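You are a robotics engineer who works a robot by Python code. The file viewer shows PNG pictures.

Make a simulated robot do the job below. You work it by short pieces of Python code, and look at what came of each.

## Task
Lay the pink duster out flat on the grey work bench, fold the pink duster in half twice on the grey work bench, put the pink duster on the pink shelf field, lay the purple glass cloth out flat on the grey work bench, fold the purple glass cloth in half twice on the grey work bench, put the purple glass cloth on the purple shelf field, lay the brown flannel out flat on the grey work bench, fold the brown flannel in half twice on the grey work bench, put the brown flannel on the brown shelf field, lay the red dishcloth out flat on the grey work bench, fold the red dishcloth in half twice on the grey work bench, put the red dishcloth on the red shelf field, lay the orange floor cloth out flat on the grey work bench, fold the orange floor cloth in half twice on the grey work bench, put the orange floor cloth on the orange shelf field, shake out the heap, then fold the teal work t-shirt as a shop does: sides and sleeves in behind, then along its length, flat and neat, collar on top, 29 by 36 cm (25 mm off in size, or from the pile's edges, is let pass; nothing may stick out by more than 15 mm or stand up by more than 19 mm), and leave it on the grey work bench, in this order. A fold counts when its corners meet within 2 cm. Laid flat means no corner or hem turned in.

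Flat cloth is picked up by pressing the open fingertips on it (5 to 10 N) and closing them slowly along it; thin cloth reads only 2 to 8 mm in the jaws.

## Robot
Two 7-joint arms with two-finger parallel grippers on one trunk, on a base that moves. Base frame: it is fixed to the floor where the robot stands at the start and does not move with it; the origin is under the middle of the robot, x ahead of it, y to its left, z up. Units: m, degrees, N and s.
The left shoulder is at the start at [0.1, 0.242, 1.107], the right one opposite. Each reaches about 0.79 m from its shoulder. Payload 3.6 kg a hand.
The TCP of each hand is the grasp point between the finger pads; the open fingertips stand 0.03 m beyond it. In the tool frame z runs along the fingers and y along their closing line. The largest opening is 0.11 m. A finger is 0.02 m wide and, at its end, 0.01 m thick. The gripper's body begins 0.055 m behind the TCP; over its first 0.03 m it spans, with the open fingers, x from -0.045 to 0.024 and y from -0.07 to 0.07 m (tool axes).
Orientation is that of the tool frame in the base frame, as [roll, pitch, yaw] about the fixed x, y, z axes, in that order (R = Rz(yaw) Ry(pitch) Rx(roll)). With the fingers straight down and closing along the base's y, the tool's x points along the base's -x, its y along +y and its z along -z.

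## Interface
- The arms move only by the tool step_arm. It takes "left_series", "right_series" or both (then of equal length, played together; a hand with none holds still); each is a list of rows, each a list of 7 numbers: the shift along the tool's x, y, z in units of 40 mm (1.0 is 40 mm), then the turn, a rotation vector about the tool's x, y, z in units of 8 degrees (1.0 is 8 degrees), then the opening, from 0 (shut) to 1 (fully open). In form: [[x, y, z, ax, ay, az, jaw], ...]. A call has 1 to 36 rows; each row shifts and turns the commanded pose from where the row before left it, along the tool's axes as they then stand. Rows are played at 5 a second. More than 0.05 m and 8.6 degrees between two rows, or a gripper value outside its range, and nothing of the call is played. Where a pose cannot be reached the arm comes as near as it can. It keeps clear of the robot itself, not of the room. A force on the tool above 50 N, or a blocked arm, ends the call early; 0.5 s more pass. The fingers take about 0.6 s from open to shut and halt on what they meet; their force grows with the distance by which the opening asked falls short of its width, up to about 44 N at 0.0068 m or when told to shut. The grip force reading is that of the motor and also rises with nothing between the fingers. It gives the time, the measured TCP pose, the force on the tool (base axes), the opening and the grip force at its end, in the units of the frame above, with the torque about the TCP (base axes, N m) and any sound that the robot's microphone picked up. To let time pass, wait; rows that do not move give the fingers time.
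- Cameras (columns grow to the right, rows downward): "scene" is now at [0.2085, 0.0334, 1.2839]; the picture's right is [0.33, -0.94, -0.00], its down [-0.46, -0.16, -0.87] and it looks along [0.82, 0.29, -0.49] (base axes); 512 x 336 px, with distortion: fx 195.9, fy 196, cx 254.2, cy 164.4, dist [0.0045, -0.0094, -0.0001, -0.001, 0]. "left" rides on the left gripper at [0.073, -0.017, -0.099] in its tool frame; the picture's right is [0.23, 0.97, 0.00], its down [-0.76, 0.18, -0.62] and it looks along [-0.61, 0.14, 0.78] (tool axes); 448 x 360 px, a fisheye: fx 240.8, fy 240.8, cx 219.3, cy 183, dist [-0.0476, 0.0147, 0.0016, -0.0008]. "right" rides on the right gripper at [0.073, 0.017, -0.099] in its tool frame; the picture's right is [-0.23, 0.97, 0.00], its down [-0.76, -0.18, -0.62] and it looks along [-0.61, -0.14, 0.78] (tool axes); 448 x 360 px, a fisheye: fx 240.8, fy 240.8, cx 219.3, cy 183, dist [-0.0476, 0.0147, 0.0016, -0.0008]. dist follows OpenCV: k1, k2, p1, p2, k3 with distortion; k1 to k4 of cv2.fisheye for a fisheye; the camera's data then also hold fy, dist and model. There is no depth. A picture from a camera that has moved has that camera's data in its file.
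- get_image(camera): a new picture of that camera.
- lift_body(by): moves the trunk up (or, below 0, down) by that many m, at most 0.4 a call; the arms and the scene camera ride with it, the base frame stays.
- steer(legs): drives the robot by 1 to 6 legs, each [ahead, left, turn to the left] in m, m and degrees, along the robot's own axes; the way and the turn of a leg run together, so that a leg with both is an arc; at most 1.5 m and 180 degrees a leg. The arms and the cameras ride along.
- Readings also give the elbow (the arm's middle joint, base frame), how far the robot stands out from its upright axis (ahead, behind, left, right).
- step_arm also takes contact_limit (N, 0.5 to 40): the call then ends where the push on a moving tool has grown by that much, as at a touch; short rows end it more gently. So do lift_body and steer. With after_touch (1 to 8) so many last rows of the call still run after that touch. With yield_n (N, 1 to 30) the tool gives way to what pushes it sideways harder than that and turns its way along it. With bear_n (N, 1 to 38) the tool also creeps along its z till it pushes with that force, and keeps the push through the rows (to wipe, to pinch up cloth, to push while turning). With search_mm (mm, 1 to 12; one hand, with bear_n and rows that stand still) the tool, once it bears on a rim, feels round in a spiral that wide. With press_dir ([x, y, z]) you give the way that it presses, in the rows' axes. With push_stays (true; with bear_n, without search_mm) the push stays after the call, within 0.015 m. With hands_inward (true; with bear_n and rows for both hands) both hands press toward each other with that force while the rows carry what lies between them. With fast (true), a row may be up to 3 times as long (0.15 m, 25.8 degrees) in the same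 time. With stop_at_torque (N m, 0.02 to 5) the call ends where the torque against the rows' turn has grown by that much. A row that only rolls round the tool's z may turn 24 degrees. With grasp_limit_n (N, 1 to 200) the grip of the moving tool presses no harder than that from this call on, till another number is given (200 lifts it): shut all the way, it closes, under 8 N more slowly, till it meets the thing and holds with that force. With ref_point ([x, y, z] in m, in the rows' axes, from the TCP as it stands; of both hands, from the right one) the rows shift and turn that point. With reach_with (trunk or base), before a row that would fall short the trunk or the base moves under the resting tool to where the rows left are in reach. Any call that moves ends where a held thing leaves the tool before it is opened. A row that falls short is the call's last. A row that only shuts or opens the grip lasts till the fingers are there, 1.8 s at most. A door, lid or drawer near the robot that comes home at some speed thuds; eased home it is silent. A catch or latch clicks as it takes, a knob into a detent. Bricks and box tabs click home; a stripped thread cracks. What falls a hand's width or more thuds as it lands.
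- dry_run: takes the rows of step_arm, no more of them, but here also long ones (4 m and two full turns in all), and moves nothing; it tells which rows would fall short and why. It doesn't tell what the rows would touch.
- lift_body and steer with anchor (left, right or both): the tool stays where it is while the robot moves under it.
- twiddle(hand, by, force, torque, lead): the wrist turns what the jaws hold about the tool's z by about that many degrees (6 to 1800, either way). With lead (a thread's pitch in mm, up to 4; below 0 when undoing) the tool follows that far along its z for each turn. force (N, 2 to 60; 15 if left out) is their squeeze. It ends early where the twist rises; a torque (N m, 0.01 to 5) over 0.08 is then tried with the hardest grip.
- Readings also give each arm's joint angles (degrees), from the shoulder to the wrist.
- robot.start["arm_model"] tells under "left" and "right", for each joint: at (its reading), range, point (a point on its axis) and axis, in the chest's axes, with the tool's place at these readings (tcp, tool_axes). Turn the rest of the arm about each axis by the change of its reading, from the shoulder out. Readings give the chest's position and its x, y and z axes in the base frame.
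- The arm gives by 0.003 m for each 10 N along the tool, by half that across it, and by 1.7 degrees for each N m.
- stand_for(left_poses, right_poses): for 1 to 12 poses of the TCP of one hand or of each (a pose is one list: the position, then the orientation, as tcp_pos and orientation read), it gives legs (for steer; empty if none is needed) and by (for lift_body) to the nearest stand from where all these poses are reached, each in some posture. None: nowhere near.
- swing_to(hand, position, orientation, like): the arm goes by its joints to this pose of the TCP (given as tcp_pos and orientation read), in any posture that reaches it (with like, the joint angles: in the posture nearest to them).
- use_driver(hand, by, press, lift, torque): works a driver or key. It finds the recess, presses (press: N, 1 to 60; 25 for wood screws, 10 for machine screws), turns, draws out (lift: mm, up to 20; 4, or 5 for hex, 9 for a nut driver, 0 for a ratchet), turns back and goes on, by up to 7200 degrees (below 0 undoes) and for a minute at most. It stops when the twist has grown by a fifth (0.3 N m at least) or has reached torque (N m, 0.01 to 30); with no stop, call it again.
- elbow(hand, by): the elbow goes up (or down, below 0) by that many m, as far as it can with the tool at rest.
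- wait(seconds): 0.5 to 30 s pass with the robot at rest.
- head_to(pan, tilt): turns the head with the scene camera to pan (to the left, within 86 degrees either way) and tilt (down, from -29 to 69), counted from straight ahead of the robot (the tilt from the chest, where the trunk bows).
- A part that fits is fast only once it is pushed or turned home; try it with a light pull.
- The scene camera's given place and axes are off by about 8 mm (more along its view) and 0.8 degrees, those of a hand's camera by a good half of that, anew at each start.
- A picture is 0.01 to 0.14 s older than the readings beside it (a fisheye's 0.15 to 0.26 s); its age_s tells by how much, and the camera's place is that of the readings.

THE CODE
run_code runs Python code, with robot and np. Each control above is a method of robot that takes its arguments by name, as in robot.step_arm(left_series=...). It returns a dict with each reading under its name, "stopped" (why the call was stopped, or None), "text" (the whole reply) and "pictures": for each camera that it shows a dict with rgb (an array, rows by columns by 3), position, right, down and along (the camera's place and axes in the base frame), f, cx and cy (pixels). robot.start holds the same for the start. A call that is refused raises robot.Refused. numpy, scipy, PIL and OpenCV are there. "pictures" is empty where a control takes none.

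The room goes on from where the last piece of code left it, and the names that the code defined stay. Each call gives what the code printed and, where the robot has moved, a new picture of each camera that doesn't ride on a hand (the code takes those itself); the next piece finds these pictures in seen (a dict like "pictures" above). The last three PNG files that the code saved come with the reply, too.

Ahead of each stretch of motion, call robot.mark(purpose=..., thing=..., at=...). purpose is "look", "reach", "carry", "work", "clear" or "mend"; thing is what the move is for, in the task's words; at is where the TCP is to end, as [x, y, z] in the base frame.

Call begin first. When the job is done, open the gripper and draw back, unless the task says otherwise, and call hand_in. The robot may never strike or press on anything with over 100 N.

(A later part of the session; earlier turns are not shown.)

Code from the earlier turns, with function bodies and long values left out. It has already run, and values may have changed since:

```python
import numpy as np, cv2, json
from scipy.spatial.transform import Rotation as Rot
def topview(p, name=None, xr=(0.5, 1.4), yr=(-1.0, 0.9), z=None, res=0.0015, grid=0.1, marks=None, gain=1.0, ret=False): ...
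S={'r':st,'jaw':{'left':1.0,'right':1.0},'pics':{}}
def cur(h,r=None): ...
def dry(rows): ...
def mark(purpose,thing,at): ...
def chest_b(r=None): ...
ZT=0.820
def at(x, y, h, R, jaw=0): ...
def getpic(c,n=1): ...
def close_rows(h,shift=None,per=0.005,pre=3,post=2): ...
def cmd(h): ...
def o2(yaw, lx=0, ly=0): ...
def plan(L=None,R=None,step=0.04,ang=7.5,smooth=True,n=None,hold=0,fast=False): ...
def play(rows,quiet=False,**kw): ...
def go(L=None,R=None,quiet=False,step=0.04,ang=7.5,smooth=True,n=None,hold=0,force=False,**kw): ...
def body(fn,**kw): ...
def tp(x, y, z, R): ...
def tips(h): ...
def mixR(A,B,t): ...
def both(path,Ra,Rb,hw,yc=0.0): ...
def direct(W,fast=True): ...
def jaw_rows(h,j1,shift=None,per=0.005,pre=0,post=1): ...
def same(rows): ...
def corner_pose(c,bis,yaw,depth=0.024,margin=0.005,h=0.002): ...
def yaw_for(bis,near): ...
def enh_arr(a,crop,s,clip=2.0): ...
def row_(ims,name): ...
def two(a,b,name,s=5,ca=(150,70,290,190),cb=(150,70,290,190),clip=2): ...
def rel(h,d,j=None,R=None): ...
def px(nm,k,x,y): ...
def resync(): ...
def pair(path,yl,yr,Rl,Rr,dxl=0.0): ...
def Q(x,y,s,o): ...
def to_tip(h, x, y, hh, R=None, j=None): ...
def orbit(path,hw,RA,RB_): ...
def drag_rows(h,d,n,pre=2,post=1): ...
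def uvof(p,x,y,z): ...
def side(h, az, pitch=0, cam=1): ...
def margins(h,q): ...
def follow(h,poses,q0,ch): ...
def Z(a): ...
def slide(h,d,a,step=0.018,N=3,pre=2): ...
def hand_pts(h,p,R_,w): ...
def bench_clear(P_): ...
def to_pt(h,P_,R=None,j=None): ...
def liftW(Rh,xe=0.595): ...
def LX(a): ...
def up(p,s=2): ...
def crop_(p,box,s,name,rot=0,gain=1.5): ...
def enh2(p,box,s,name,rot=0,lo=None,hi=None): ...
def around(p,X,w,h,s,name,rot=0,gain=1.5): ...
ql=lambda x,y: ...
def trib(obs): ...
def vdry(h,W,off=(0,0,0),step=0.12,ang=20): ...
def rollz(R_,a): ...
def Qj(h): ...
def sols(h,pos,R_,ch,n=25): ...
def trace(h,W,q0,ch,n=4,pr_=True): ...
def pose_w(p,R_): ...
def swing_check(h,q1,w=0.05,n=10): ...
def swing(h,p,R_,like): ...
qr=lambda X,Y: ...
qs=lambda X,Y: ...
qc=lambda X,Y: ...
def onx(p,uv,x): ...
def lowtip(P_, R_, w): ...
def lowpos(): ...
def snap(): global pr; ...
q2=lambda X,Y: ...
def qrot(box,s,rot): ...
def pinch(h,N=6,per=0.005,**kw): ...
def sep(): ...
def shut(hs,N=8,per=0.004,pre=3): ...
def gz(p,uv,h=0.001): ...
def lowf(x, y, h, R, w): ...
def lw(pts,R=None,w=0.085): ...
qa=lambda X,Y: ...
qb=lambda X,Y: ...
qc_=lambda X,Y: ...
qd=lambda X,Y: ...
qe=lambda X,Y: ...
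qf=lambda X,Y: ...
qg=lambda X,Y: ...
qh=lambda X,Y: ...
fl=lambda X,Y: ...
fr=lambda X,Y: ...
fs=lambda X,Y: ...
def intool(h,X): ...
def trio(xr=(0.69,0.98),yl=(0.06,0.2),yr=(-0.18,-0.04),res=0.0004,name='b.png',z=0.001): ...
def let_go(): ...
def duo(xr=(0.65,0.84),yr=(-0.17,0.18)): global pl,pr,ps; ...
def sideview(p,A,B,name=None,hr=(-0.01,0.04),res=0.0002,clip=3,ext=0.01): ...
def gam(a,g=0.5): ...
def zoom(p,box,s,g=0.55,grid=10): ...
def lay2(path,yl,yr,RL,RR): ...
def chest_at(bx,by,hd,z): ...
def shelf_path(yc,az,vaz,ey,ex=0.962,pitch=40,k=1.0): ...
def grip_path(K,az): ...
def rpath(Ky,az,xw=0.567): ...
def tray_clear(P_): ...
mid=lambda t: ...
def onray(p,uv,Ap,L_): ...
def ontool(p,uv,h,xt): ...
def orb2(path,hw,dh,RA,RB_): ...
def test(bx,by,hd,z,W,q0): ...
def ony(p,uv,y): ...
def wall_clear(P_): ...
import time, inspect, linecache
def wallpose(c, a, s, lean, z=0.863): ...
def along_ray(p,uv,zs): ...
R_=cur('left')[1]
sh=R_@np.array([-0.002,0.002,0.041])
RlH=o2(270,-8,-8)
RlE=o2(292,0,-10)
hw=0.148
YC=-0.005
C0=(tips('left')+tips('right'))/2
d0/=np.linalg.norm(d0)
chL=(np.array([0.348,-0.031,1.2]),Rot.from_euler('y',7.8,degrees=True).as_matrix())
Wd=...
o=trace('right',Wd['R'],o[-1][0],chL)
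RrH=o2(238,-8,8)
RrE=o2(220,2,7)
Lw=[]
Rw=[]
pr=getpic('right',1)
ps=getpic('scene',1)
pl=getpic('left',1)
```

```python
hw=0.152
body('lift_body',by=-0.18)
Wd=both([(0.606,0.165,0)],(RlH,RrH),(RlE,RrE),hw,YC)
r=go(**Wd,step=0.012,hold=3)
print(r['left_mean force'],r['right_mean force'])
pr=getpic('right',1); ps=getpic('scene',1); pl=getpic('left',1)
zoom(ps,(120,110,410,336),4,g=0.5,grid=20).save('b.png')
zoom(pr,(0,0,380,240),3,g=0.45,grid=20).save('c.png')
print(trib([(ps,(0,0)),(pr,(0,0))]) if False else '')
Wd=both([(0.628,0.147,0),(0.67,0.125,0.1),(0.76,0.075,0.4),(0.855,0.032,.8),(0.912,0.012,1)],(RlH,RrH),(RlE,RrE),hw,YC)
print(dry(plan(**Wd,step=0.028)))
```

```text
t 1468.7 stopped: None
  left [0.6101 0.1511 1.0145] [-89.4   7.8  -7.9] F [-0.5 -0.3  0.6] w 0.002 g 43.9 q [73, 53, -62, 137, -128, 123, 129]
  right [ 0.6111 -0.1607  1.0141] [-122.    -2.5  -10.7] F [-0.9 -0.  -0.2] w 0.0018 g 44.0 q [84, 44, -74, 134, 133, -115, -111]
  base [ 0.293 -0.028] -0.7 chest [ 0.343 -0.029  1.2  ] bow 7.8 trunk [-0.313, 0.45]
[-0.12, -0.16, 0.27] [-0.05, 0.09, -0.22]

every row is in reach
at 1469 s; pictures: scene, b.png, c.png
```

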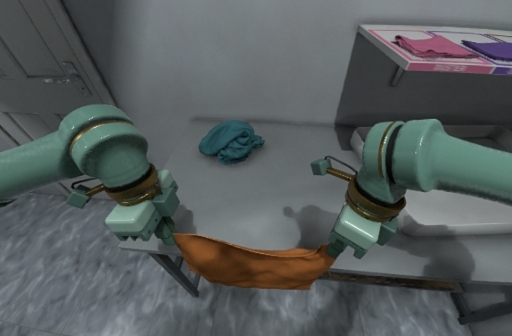

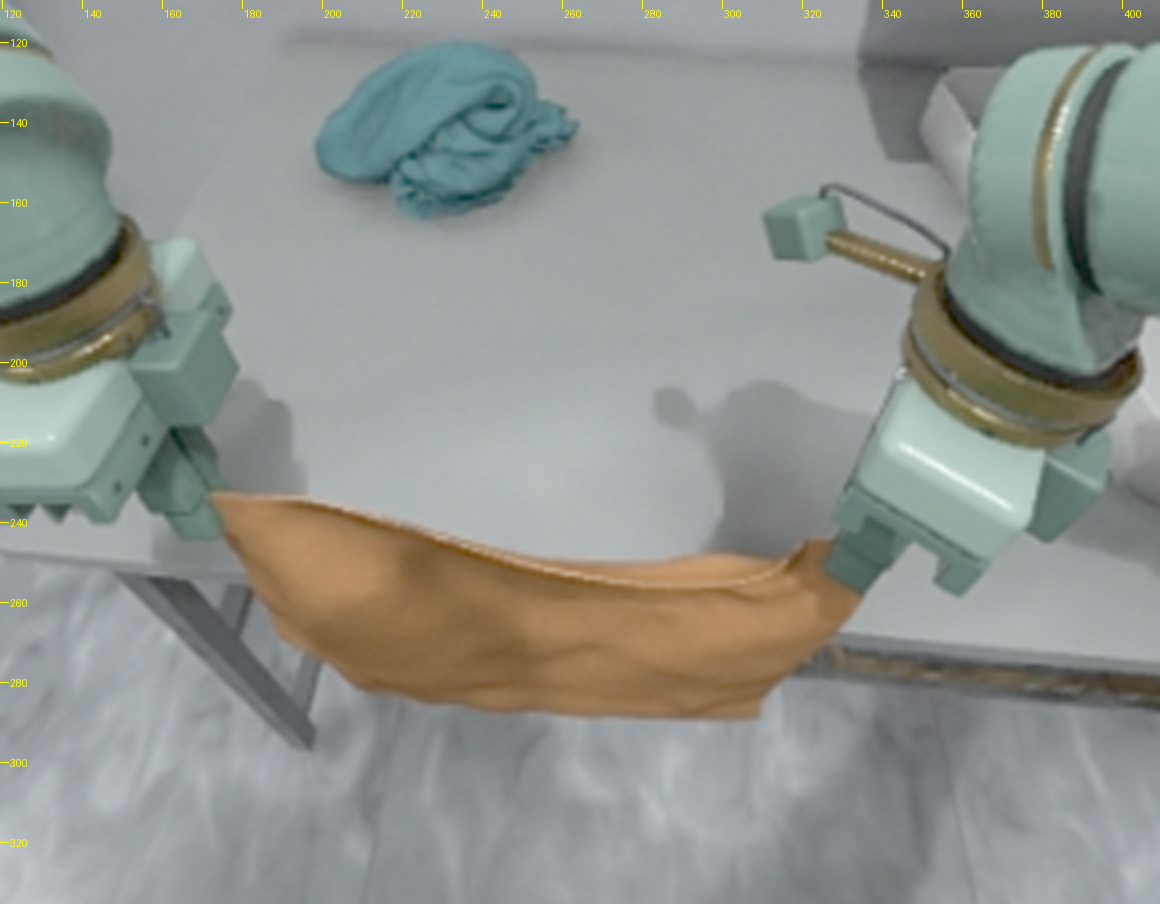

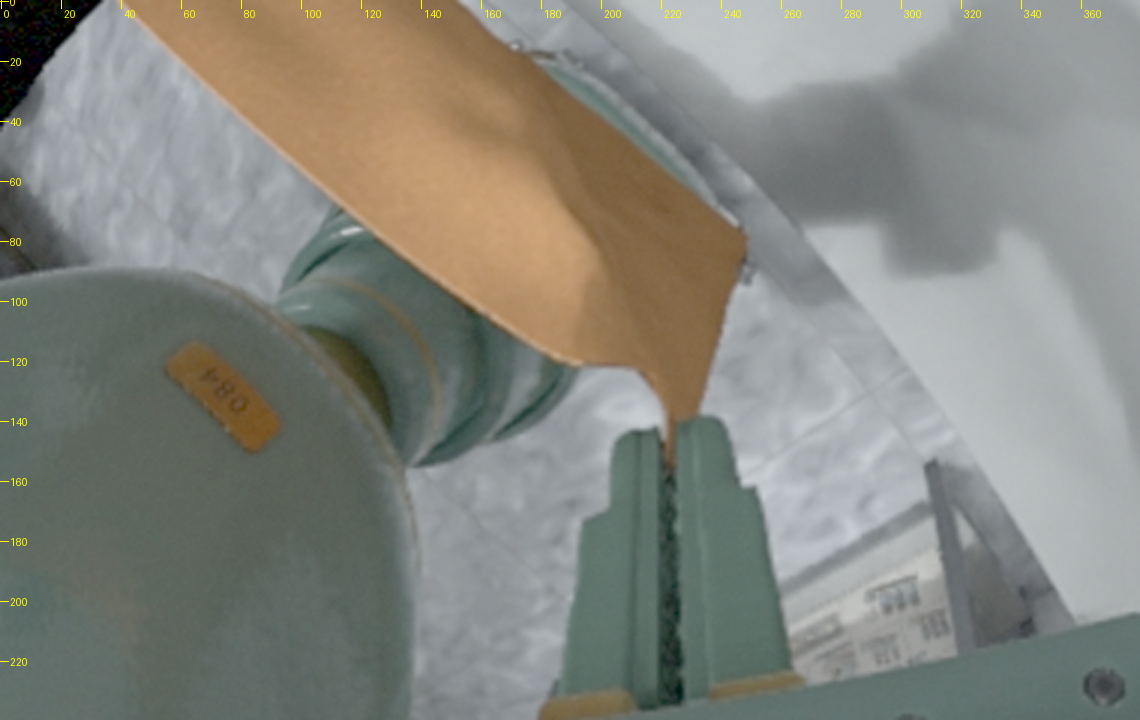

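```python
hw=0.157
Wd=both([(0.628,0.147,0),(0.67,0.125,0.1),(0.715,0.10,0.25)],(RlH,RrH),(RlE,RrE),hw,YC)
r=go(**Wd,step=0.025,hold=3)
print(r['left_mean force'],r['right_mean force'])
pr=getpic('right',1); ps=getpic('scene',1); pl=getpic('left',1)
zoom(ps,(120,110,410,336),4,g=0.5,grid=20).save('b.png')
zoom(pr,(0,0,380,240),3,g=0.45,grid=20).save('c.png')
```

```text
t 1470.9 stopped: None
  left [0.7186 0.1575 0.9485] [-84.2   8.4  -6.9] F [ 0.2 -0.7 -0.5] w 0.002 g 43.9 q [70, 48, -68, 113, -134, 114, 120]
  right [ 0.72   -0.1632  0.9485] [-126.7   -3.4   -8.6] F [0.1 0.9 0.7] w 0.0018 g 44.0 q [74, 38, -72, 111, 119, -114, -127]
  base [ 0.293 -0.028] -0.7 chest [ 0.343 -0.029  1.199] bow 7.8 trunk [-0.313, 0.45]
[1.07, -0.8, -0.28] [-0.92, 1.16, -0.04]
at 1471 s; pictures: scene, b.png, c.png
```

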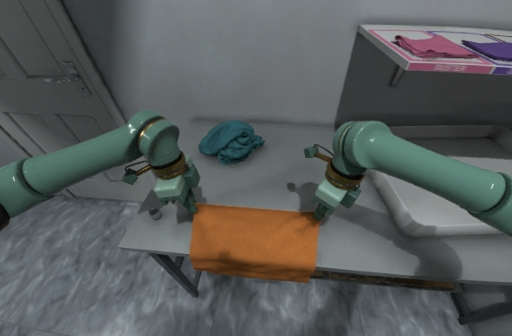

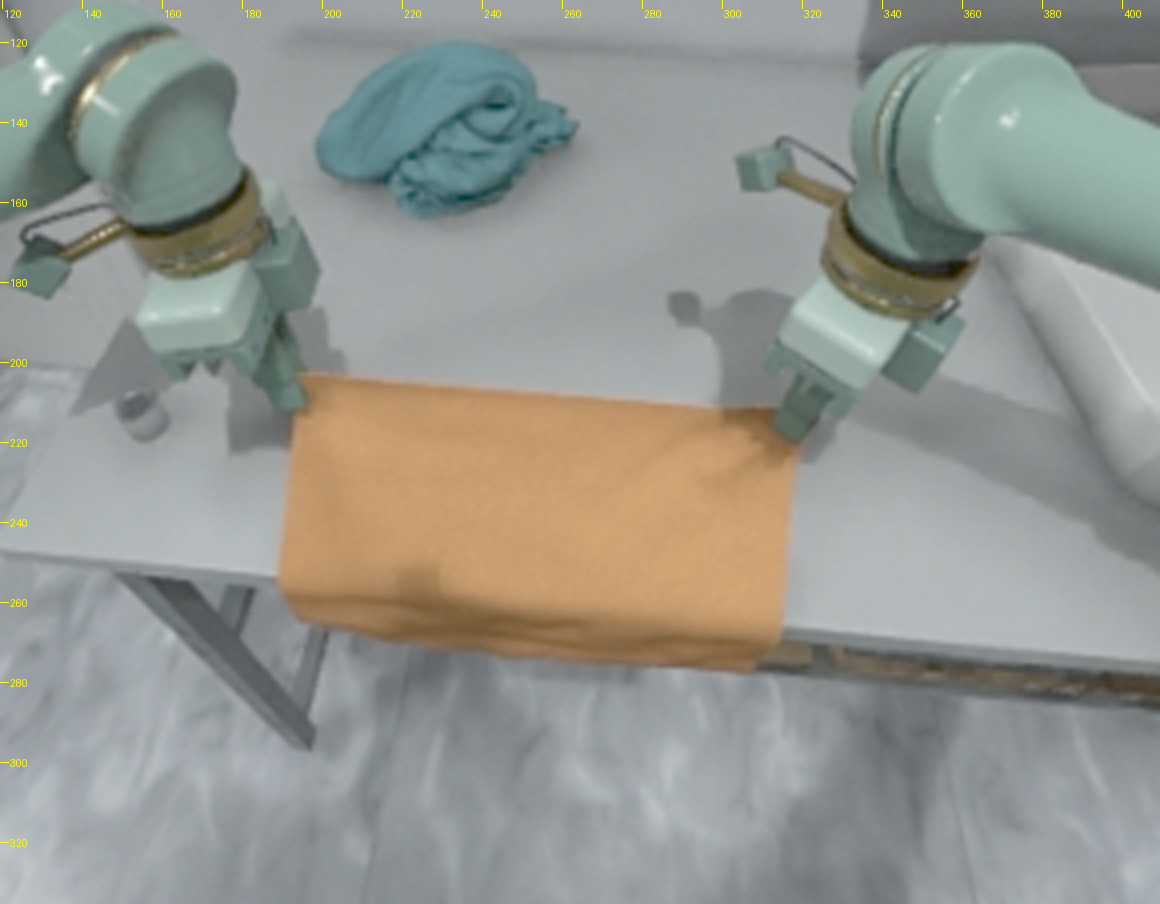

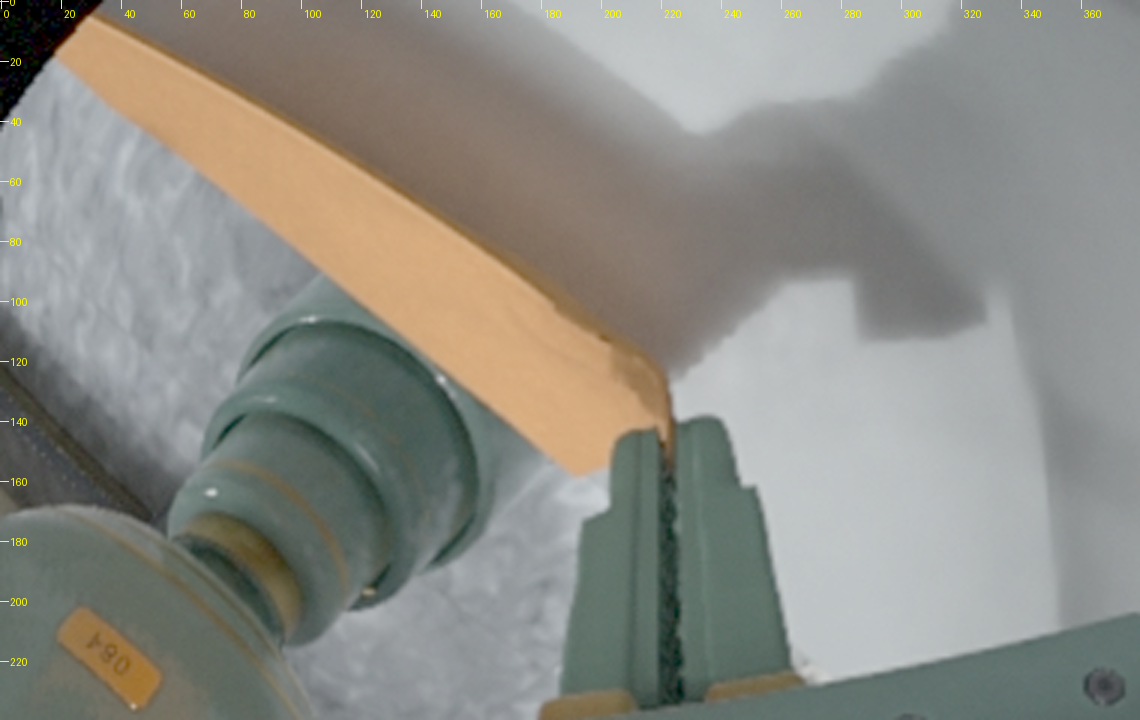

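```python
hw=0.1545
Wd=both([(0.77,0.07,0.45),(0.855,0.032,.8),(0.905,0.012,1)],(RlH,RrH),(RlE,RrE),hw,YC)
r=go(**Wd,step=0.028,hold=2)
pr=getpic('right',3); ps=getpic('scene',3); pl=getpic('left',3)
zoom(pl,(60,20,360,240),3.5,g=0.5,grid=20).save('a.png')
topview(ps,'b.png',xr=(0.6,0.98),yr=(-0.22,0.22),res=0.0004,grid=0.02,gain=1.5,z=ZT+0.002)
zoom(pr,(60,60,340,260),3.6,g=0.45,grid=20).save('c.png')
```

```text
t 1475.2 stopped: None
  left [0.9045 0.1565 0.8624] [-67.9   9.3  -3.6] F [ 0.  -0.4 -0.3] w 0.002 g 43.7 q [73, 22, -67, 54, -137, 98, 110]
  right [ 0.9068 -0.1599  0.8625] [-139.6   -6.3   -3.7] F [-1.4  1.1  2.8] w 0.0018 g 44.0 q [72, 14, -65, 53, 94, -99, -157]
  base [ 0.293 -0.028] -0.7 chest [ 0.343 -0.029  1.199] bow 7.8 trunk [-0.313, 0.45]
at 1475 s; pictures: scene, a.png, b.png, c.png
```

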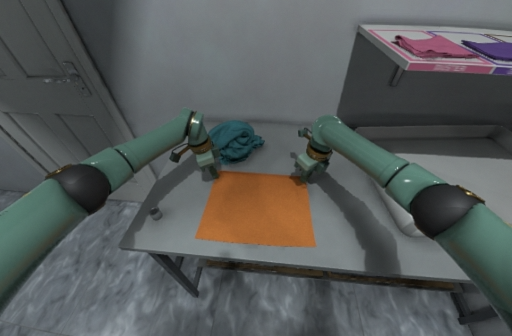

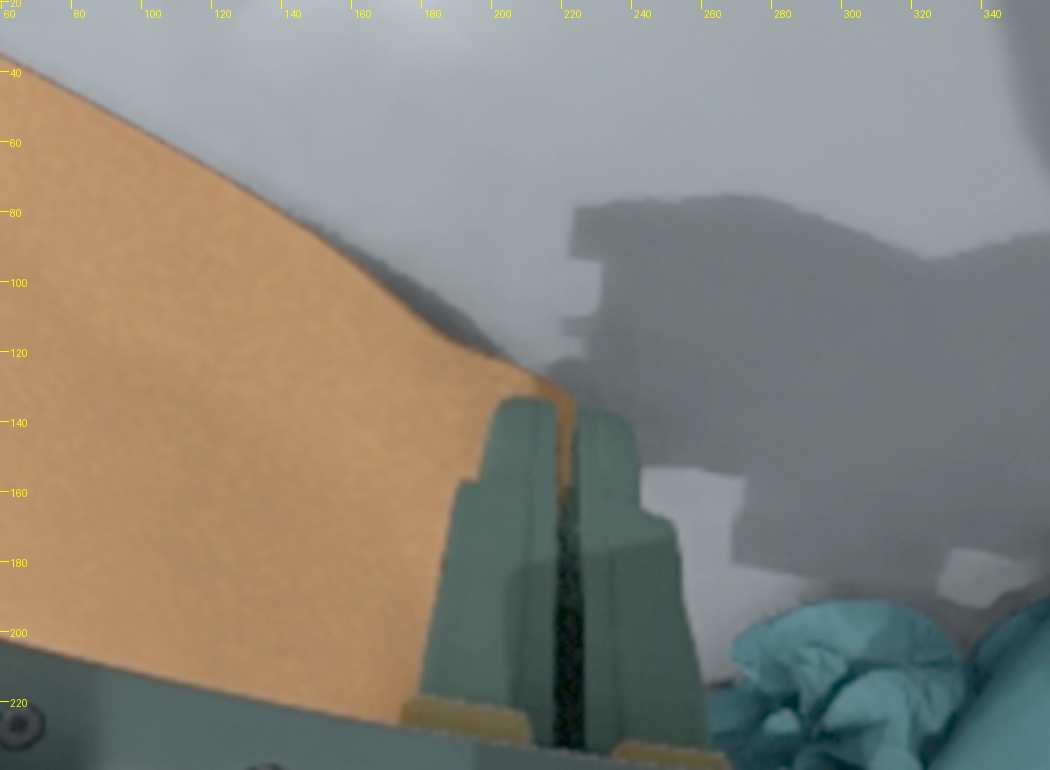

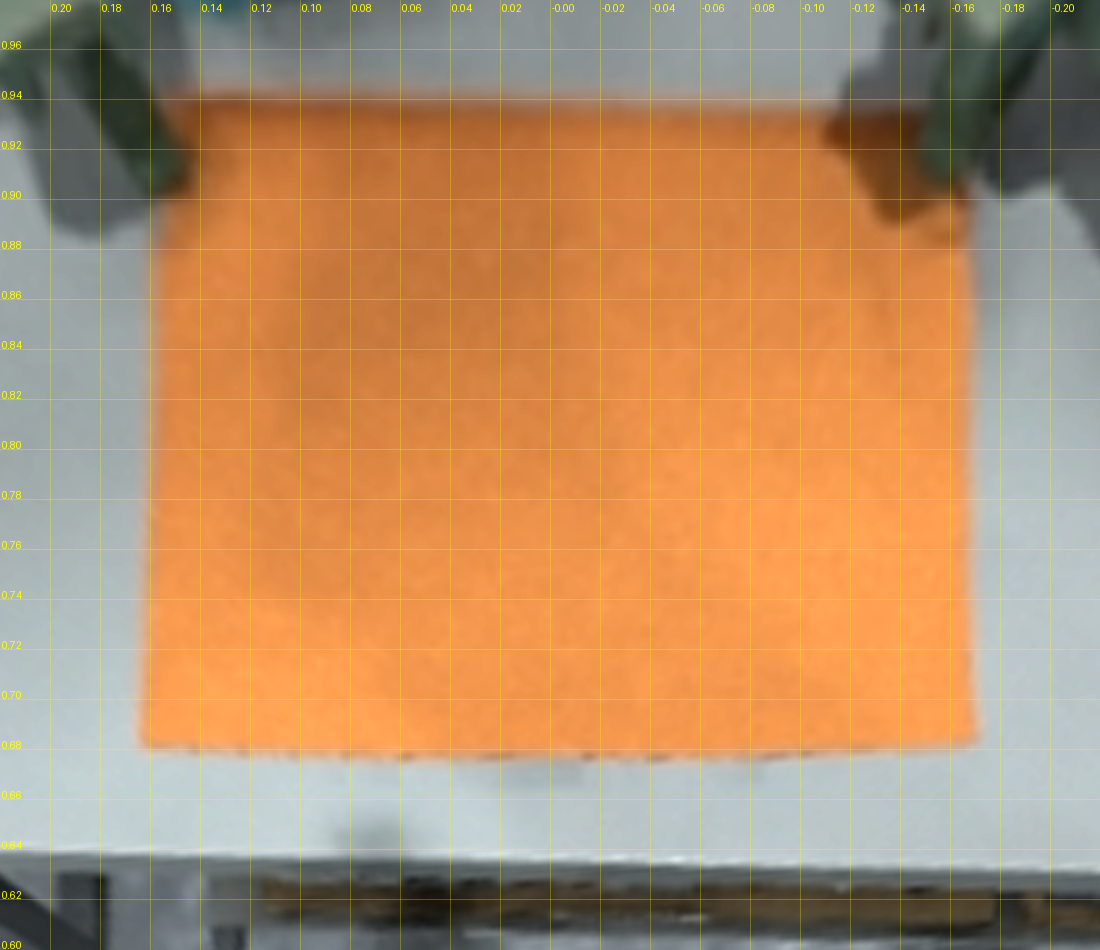

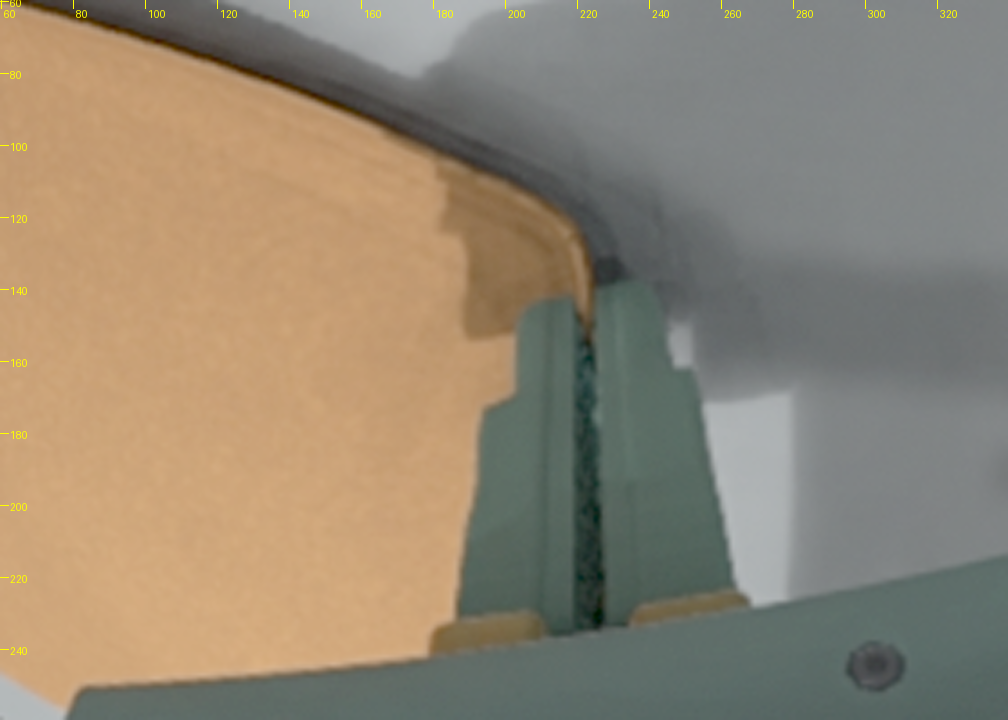

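```python
mark('clear','orange floor cloth',[0.9,-0.17,0.91])
go(L=[rel('left',[0.002,0,-0.002],0.14)],R=[rel('right',[0.001,-0.001,-0.002],0.14)],hold=1,quiet=True)
go(L=[rel('left',[0.03,0.011,-0.002],0.14)],R=[rel('right',[0.022,-0.022,-0.002],0.14)],step=0.008,hold=1,quiet=True)
print(tips('left'),tips('right'))
go(L=[rel('left',[0.003,0.004,0.022],0.2),(at(0.885,0.155,0.06,o2(270)),o2(270),0.33)],R=[rel('right',[0.002,-0.003,0.022],0.2),(at(0.885,-0.17,0.06,o2(195)),o2(195),0.33)],step=0.025,hold=1)
pr=getpic('right',3); ps=getpic('scene',3); pl=getpic('left',3)
trio(xr=(0.64,0.98),yl=(0.08,0.22),yr=(-0.22,-0.08),name='a.png')
zoom(pr,(60,20,340,260),3.6,g=0.45,grid=20).save('c.png'); zoom(pl,(100,20,380,260),3.6,g=0.45,grid=20).save('b.png')
```

```text
[0.93644088 0.16010119 0.82906453] [ 0.93041489 -0.17929055  0.82885022]
t 1478.9 stopped: None
  left [0.8843 0.1566 0.9094] [-90.   -0.    0.3] F [ 1.   0.1 -0.1] w 0.0359 g 0.0 q [80, 26, -78, 68, -140, 107, 97]
  right [ 0.887  -0.1674  0.91  ] [-165.    -0.6    0.3] F [0.8 0.2 0. ] w 0.0361 g 0.1 q [76, 16, -68, 62, 102, -114, -117]
  base [ 0.293 -0.028] -0.7 chest [ 0.343 -0.029  1.199] bow 7.8 trunk [-0.313, 0.45]
at 1479 s; pictures: scene, a.png, c.png, b.png
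```

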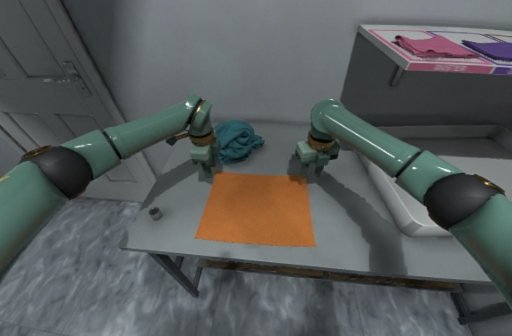

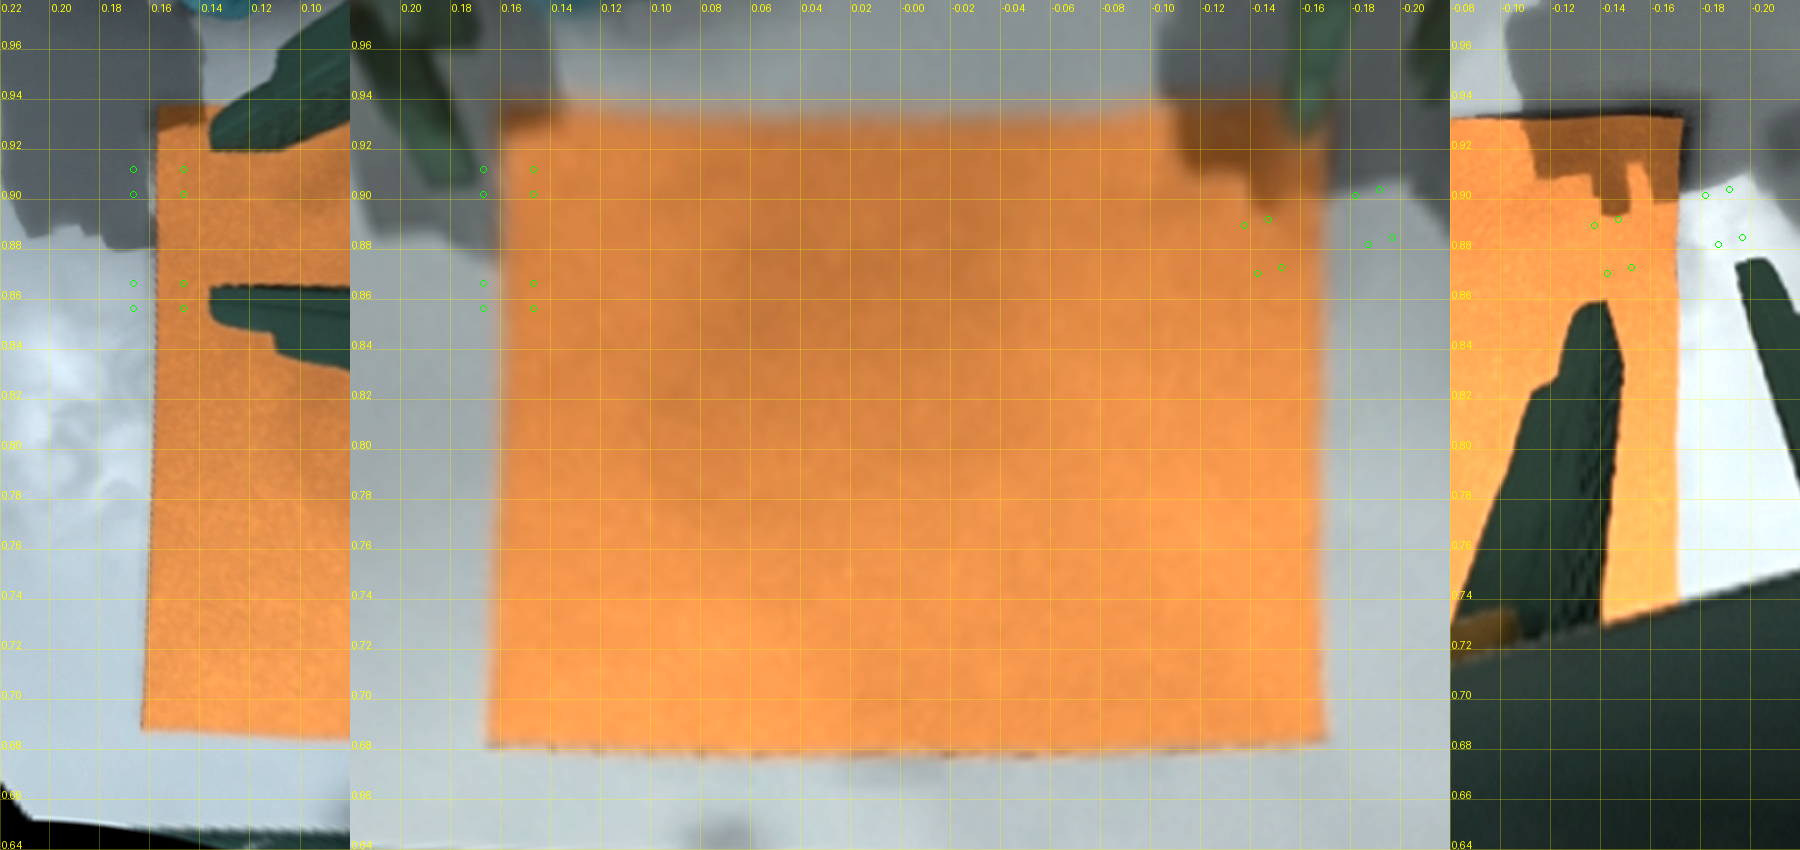

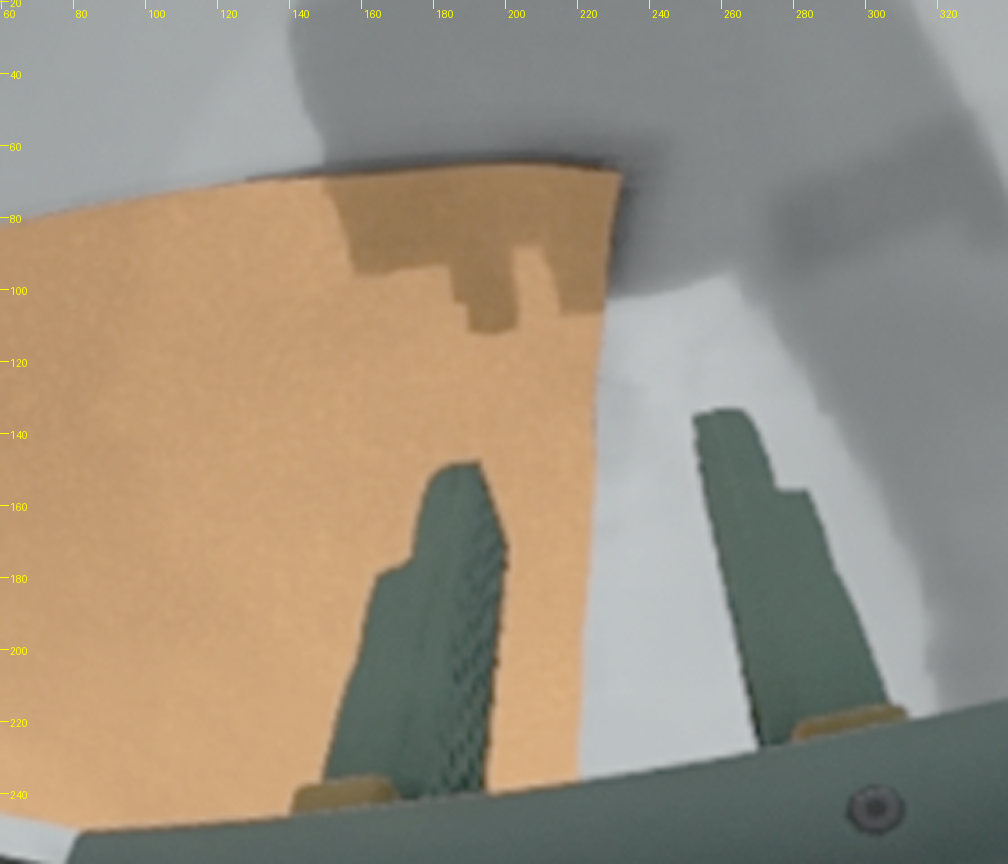

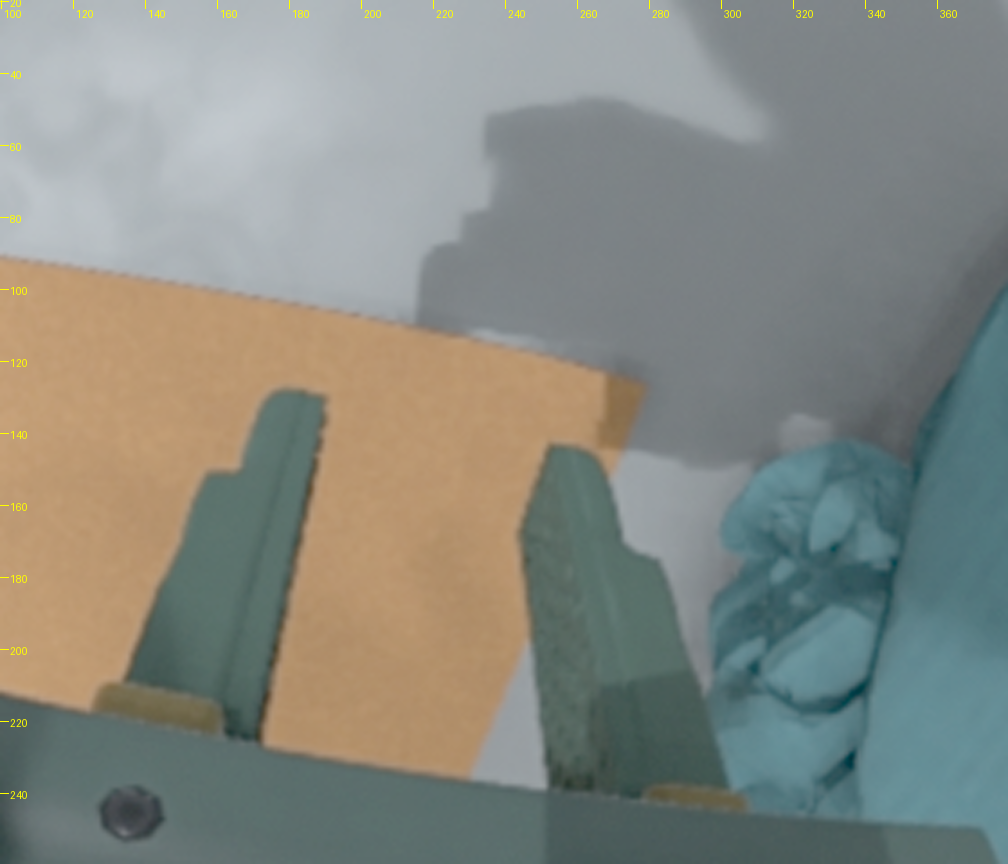

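```python
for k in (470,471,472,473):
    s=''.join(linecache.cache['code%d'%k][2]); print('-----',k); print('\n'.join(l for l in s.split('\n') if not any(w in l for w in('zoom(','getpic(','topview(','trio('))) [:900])
J=0.042/0.11; Rf=o2(180,0); Rn=o2(0,2)
mark('reach','orange floor cloth',at(0.686,-0.004,0.002,Rn,J))
Lw=[(at(0.89,0.11,0.065,o2(245),J),o2(245),J),(at(0.905,0.04,0.058,o2(205),J),o2(205),J),(at(0.924,-0.004,0.035,o2(183),J),o2(183),J),(at(0.926,-0.007,0.02,Rf,J),Rf,J)]
Rw=[(at(0.81,-0.16,0.07,o2(130),J),o2(130),J),(at(0.72,-0.09,0.06,o2(55),J),o2(55),J),(at(0.688,-0.012,0.035,o2(5,2),J),o2(5,2),J),(at(0.686,-0.004,0.02,Rn,J),Rn,J)]
r=go(L=Lw,R=Rw,step=0.03,hold=1)
duo(xr=(0.655,0.965),yr=(-0.2,0.19)); print(tips('left'),tips('right'))
```

```text
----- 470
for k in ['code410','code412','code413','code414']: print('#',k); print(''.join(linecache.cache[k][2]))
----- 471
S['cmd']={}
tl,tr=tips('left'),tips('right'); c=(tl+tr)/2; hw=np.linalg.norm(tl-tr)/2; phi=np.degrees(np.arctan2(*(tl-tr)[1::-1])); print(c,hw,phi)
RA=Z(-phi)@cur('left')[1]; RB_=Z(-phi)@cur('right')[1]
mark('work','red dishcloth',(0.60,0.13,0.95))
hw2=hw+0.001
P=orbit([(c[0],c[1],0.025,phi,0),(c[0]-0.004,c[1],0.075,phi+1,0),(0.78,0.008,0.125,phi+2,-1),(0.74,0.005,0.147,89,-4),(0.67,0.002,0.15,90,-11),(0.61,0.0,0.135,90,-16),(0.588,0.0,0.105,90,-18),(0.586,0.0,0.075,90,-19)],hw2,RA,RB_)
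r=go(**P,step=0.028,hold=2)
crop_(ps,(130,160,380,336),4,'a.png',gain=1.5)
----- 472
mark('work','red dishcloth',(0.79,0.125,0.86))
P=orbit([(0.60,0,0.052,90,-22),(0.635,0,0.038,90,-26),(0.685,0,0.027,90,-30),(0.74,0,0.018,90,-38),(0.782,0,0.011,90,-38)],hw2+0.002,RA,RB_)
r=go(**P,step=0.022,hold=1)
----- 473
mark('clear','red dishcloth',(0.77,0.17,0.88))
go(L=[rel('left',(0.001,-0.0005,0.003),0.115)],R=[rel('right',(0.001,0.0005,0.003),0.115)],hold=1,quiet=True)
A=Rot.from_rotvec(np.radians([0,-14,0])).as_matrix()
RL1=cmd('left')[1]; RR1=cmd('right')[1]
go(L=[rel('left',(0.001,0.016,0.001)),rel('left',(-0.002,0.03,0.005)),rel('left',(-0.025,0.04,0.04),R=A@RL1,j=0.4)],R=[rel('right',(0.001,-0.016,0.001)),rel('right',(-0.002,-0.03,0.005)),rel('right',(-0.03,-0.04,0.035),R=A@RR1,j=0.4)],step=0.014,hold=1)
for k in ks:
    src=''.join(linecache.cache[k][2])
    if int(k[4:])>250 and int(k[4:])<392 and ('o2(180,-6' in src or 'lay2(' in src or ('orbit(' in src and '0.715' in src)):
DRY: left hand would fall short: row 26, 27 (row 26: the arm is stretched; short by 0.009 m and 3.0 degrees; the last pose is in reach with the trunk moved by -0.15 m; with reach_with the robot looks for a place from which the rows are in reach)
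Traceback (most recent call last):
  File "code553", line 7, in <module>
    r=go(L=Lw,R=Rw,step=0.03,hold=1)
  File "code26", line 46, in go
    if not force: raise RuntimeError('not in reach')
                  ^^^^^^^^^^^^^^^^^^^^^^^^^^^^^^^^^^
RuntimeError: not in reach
at 1479 s; pictures: scene
```

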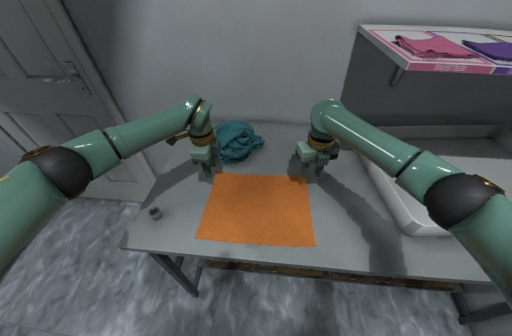

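```python
for ln in (5,7,9):
    Rf=o2(180,ln,-1)
    t=vdry('left',[(at(0.905,0.04,0.058,o2(205,4),J),o2(205,4),J),(at(0.927,-0.007,0.02,Rf,J),Rf,J),(at(0.927,-0.007,-0.004,Rf,J),Rf,J)],step=0.04,ang=8); print(ln,t[:120])
    if 'every row' in t: break
Rf=o2(180,ln+1,0)
Lw=[(at(0.89,0.11,0.065,o2(245,2),J),o2(245,2),J),(at(0.905,0.04,0.058,o2(205,5),J),o2(205,5),J),(at(0.923,-0.004,0.035,o2(183,ln),J),o2(183,ln),J),(at(0.926,-0.007,0.02,Rf,J),Rf,J)]
r=go(L=Lw,R=Rw,step=0.03,hold=1)
duo(xr=(0.655,0.965),yr=(-0.2,0.19)); print(tips('left'),tips('right'))
```

```text
5 left hand would fall short: row 12 (row 12: the arm is stretched; short by 0.009 m and 0.0 degrees; the last pose is in 
7 every row is in reach
t 1484.9 stopped: None
  left [ 0.9228 -0.0064  0.8734] [-179.9   -8.    -0.2] F [-0.7 -0.6  0.4] w 0.0419 g 0.1 q [84, -5, -90, 34, -130, 87, 16]
  right [ 0.6868 -0.0024  0.8673] [ 0.   2.2 -0.1] F [-0.7  0.4  0.4] w 0.0418 g 0.1 q [86, 7, -103, 98, 102, -93, 122]
  base [ 0.293 -0.028] -0.7 chest [ 0.343 -0.03   1.199] bow 7.9 trunk [-0.313, 0.45]
[ 0.92697113 -0.00629943  0.84369214] [ 0.68796618 -0.00246613  0.83732216]
at 1485 s; pictures: scene, a.png
```

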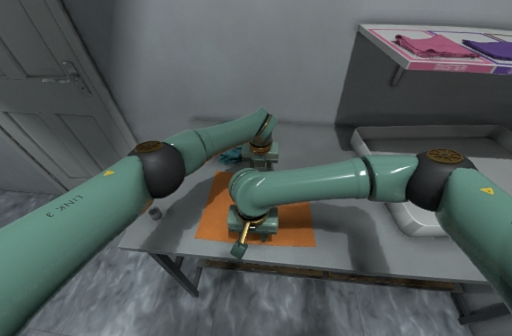

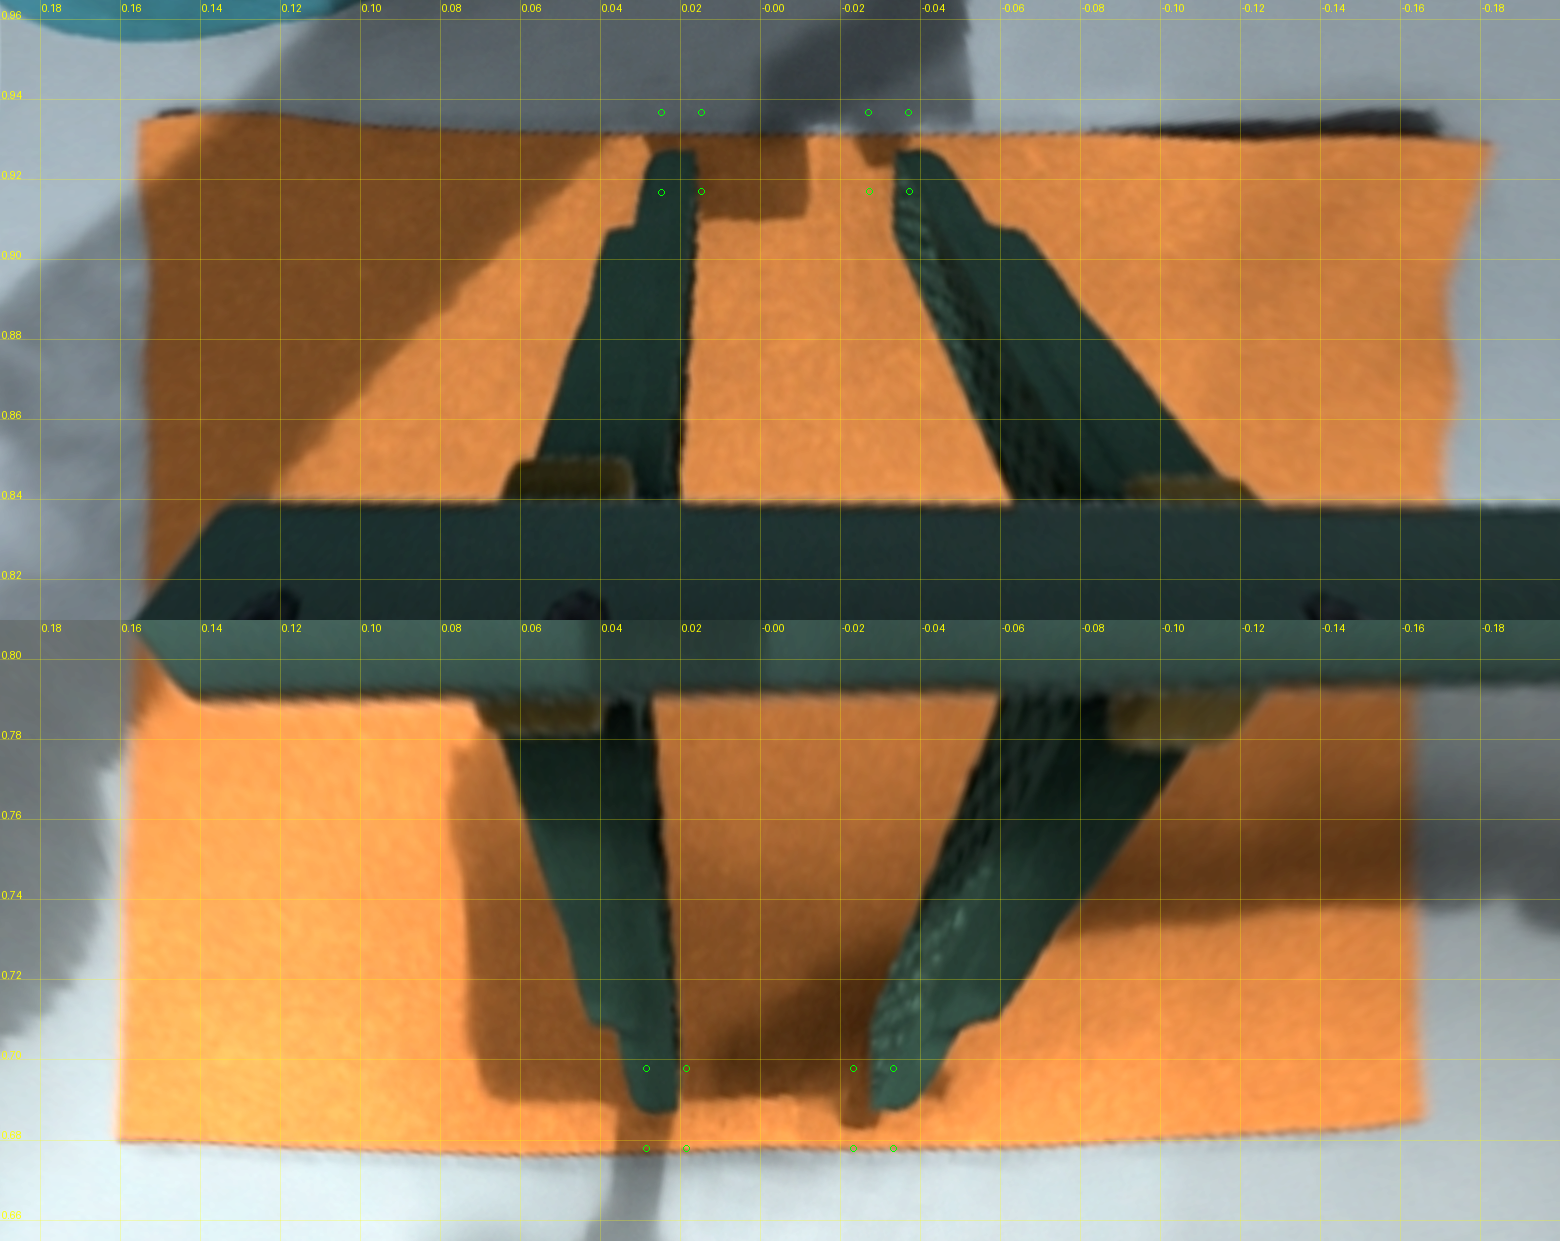

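```python
mark('work','orange floor cloth',at(0.682,-0.0025,0.002,Rn,J))
go(L=[to_tip('left',0.928,-0.008,0.011,Rf,J),to_tip('left',0.928,-0.008,0.002,Rf,J)],R=[to_tip('right',0.6825,-0.0025,0.010,Rn,J),to_tip('right',0.6825,-0.0025,0.002,Rn,J)],step=0.012,hold=1,quiet=True)
r=shut(['left','right'],N=6,per=0.0035,pre=4)
duo(xr=(0.655,0.965),yr=(-0.2,0.19)); print(tips('left'),tips('right'))
row_([zoom(pl,(130,90,320,240),4,0.45,20),zoom(pr,(130,90,320,240),4,0.45,20)],'b.png')
```

```text
t 1492.0 stopped: None
  left [ 0.9245 -0.0084  0.8521] [-179.9   -8.5   -0. ] F [-0.3  0.9  5.4] w 0.0023 g 44.2 q [82, -8, -90, 28, -130, 84, 15]
  right [ 0.6812 -0.0026  0.8523] [0.1 2.5 0.1] F [-0.8  0.4  6.3] w 0.0023 g 44.4 q [84, 7, -104, 97, 99, -92, 122]
  base [ 0.293 -0.028] -0.7 chest [ 0.343 -0.03   1.198] bow 7.9 trunk [-0.313, 0.45]
[ 0.92895118 -0.00839342  0.82242952] [ 0.68246172 -0.00253087  0.8223286 ]
at 1492 s; pictures: scene, a.png, b.png
```

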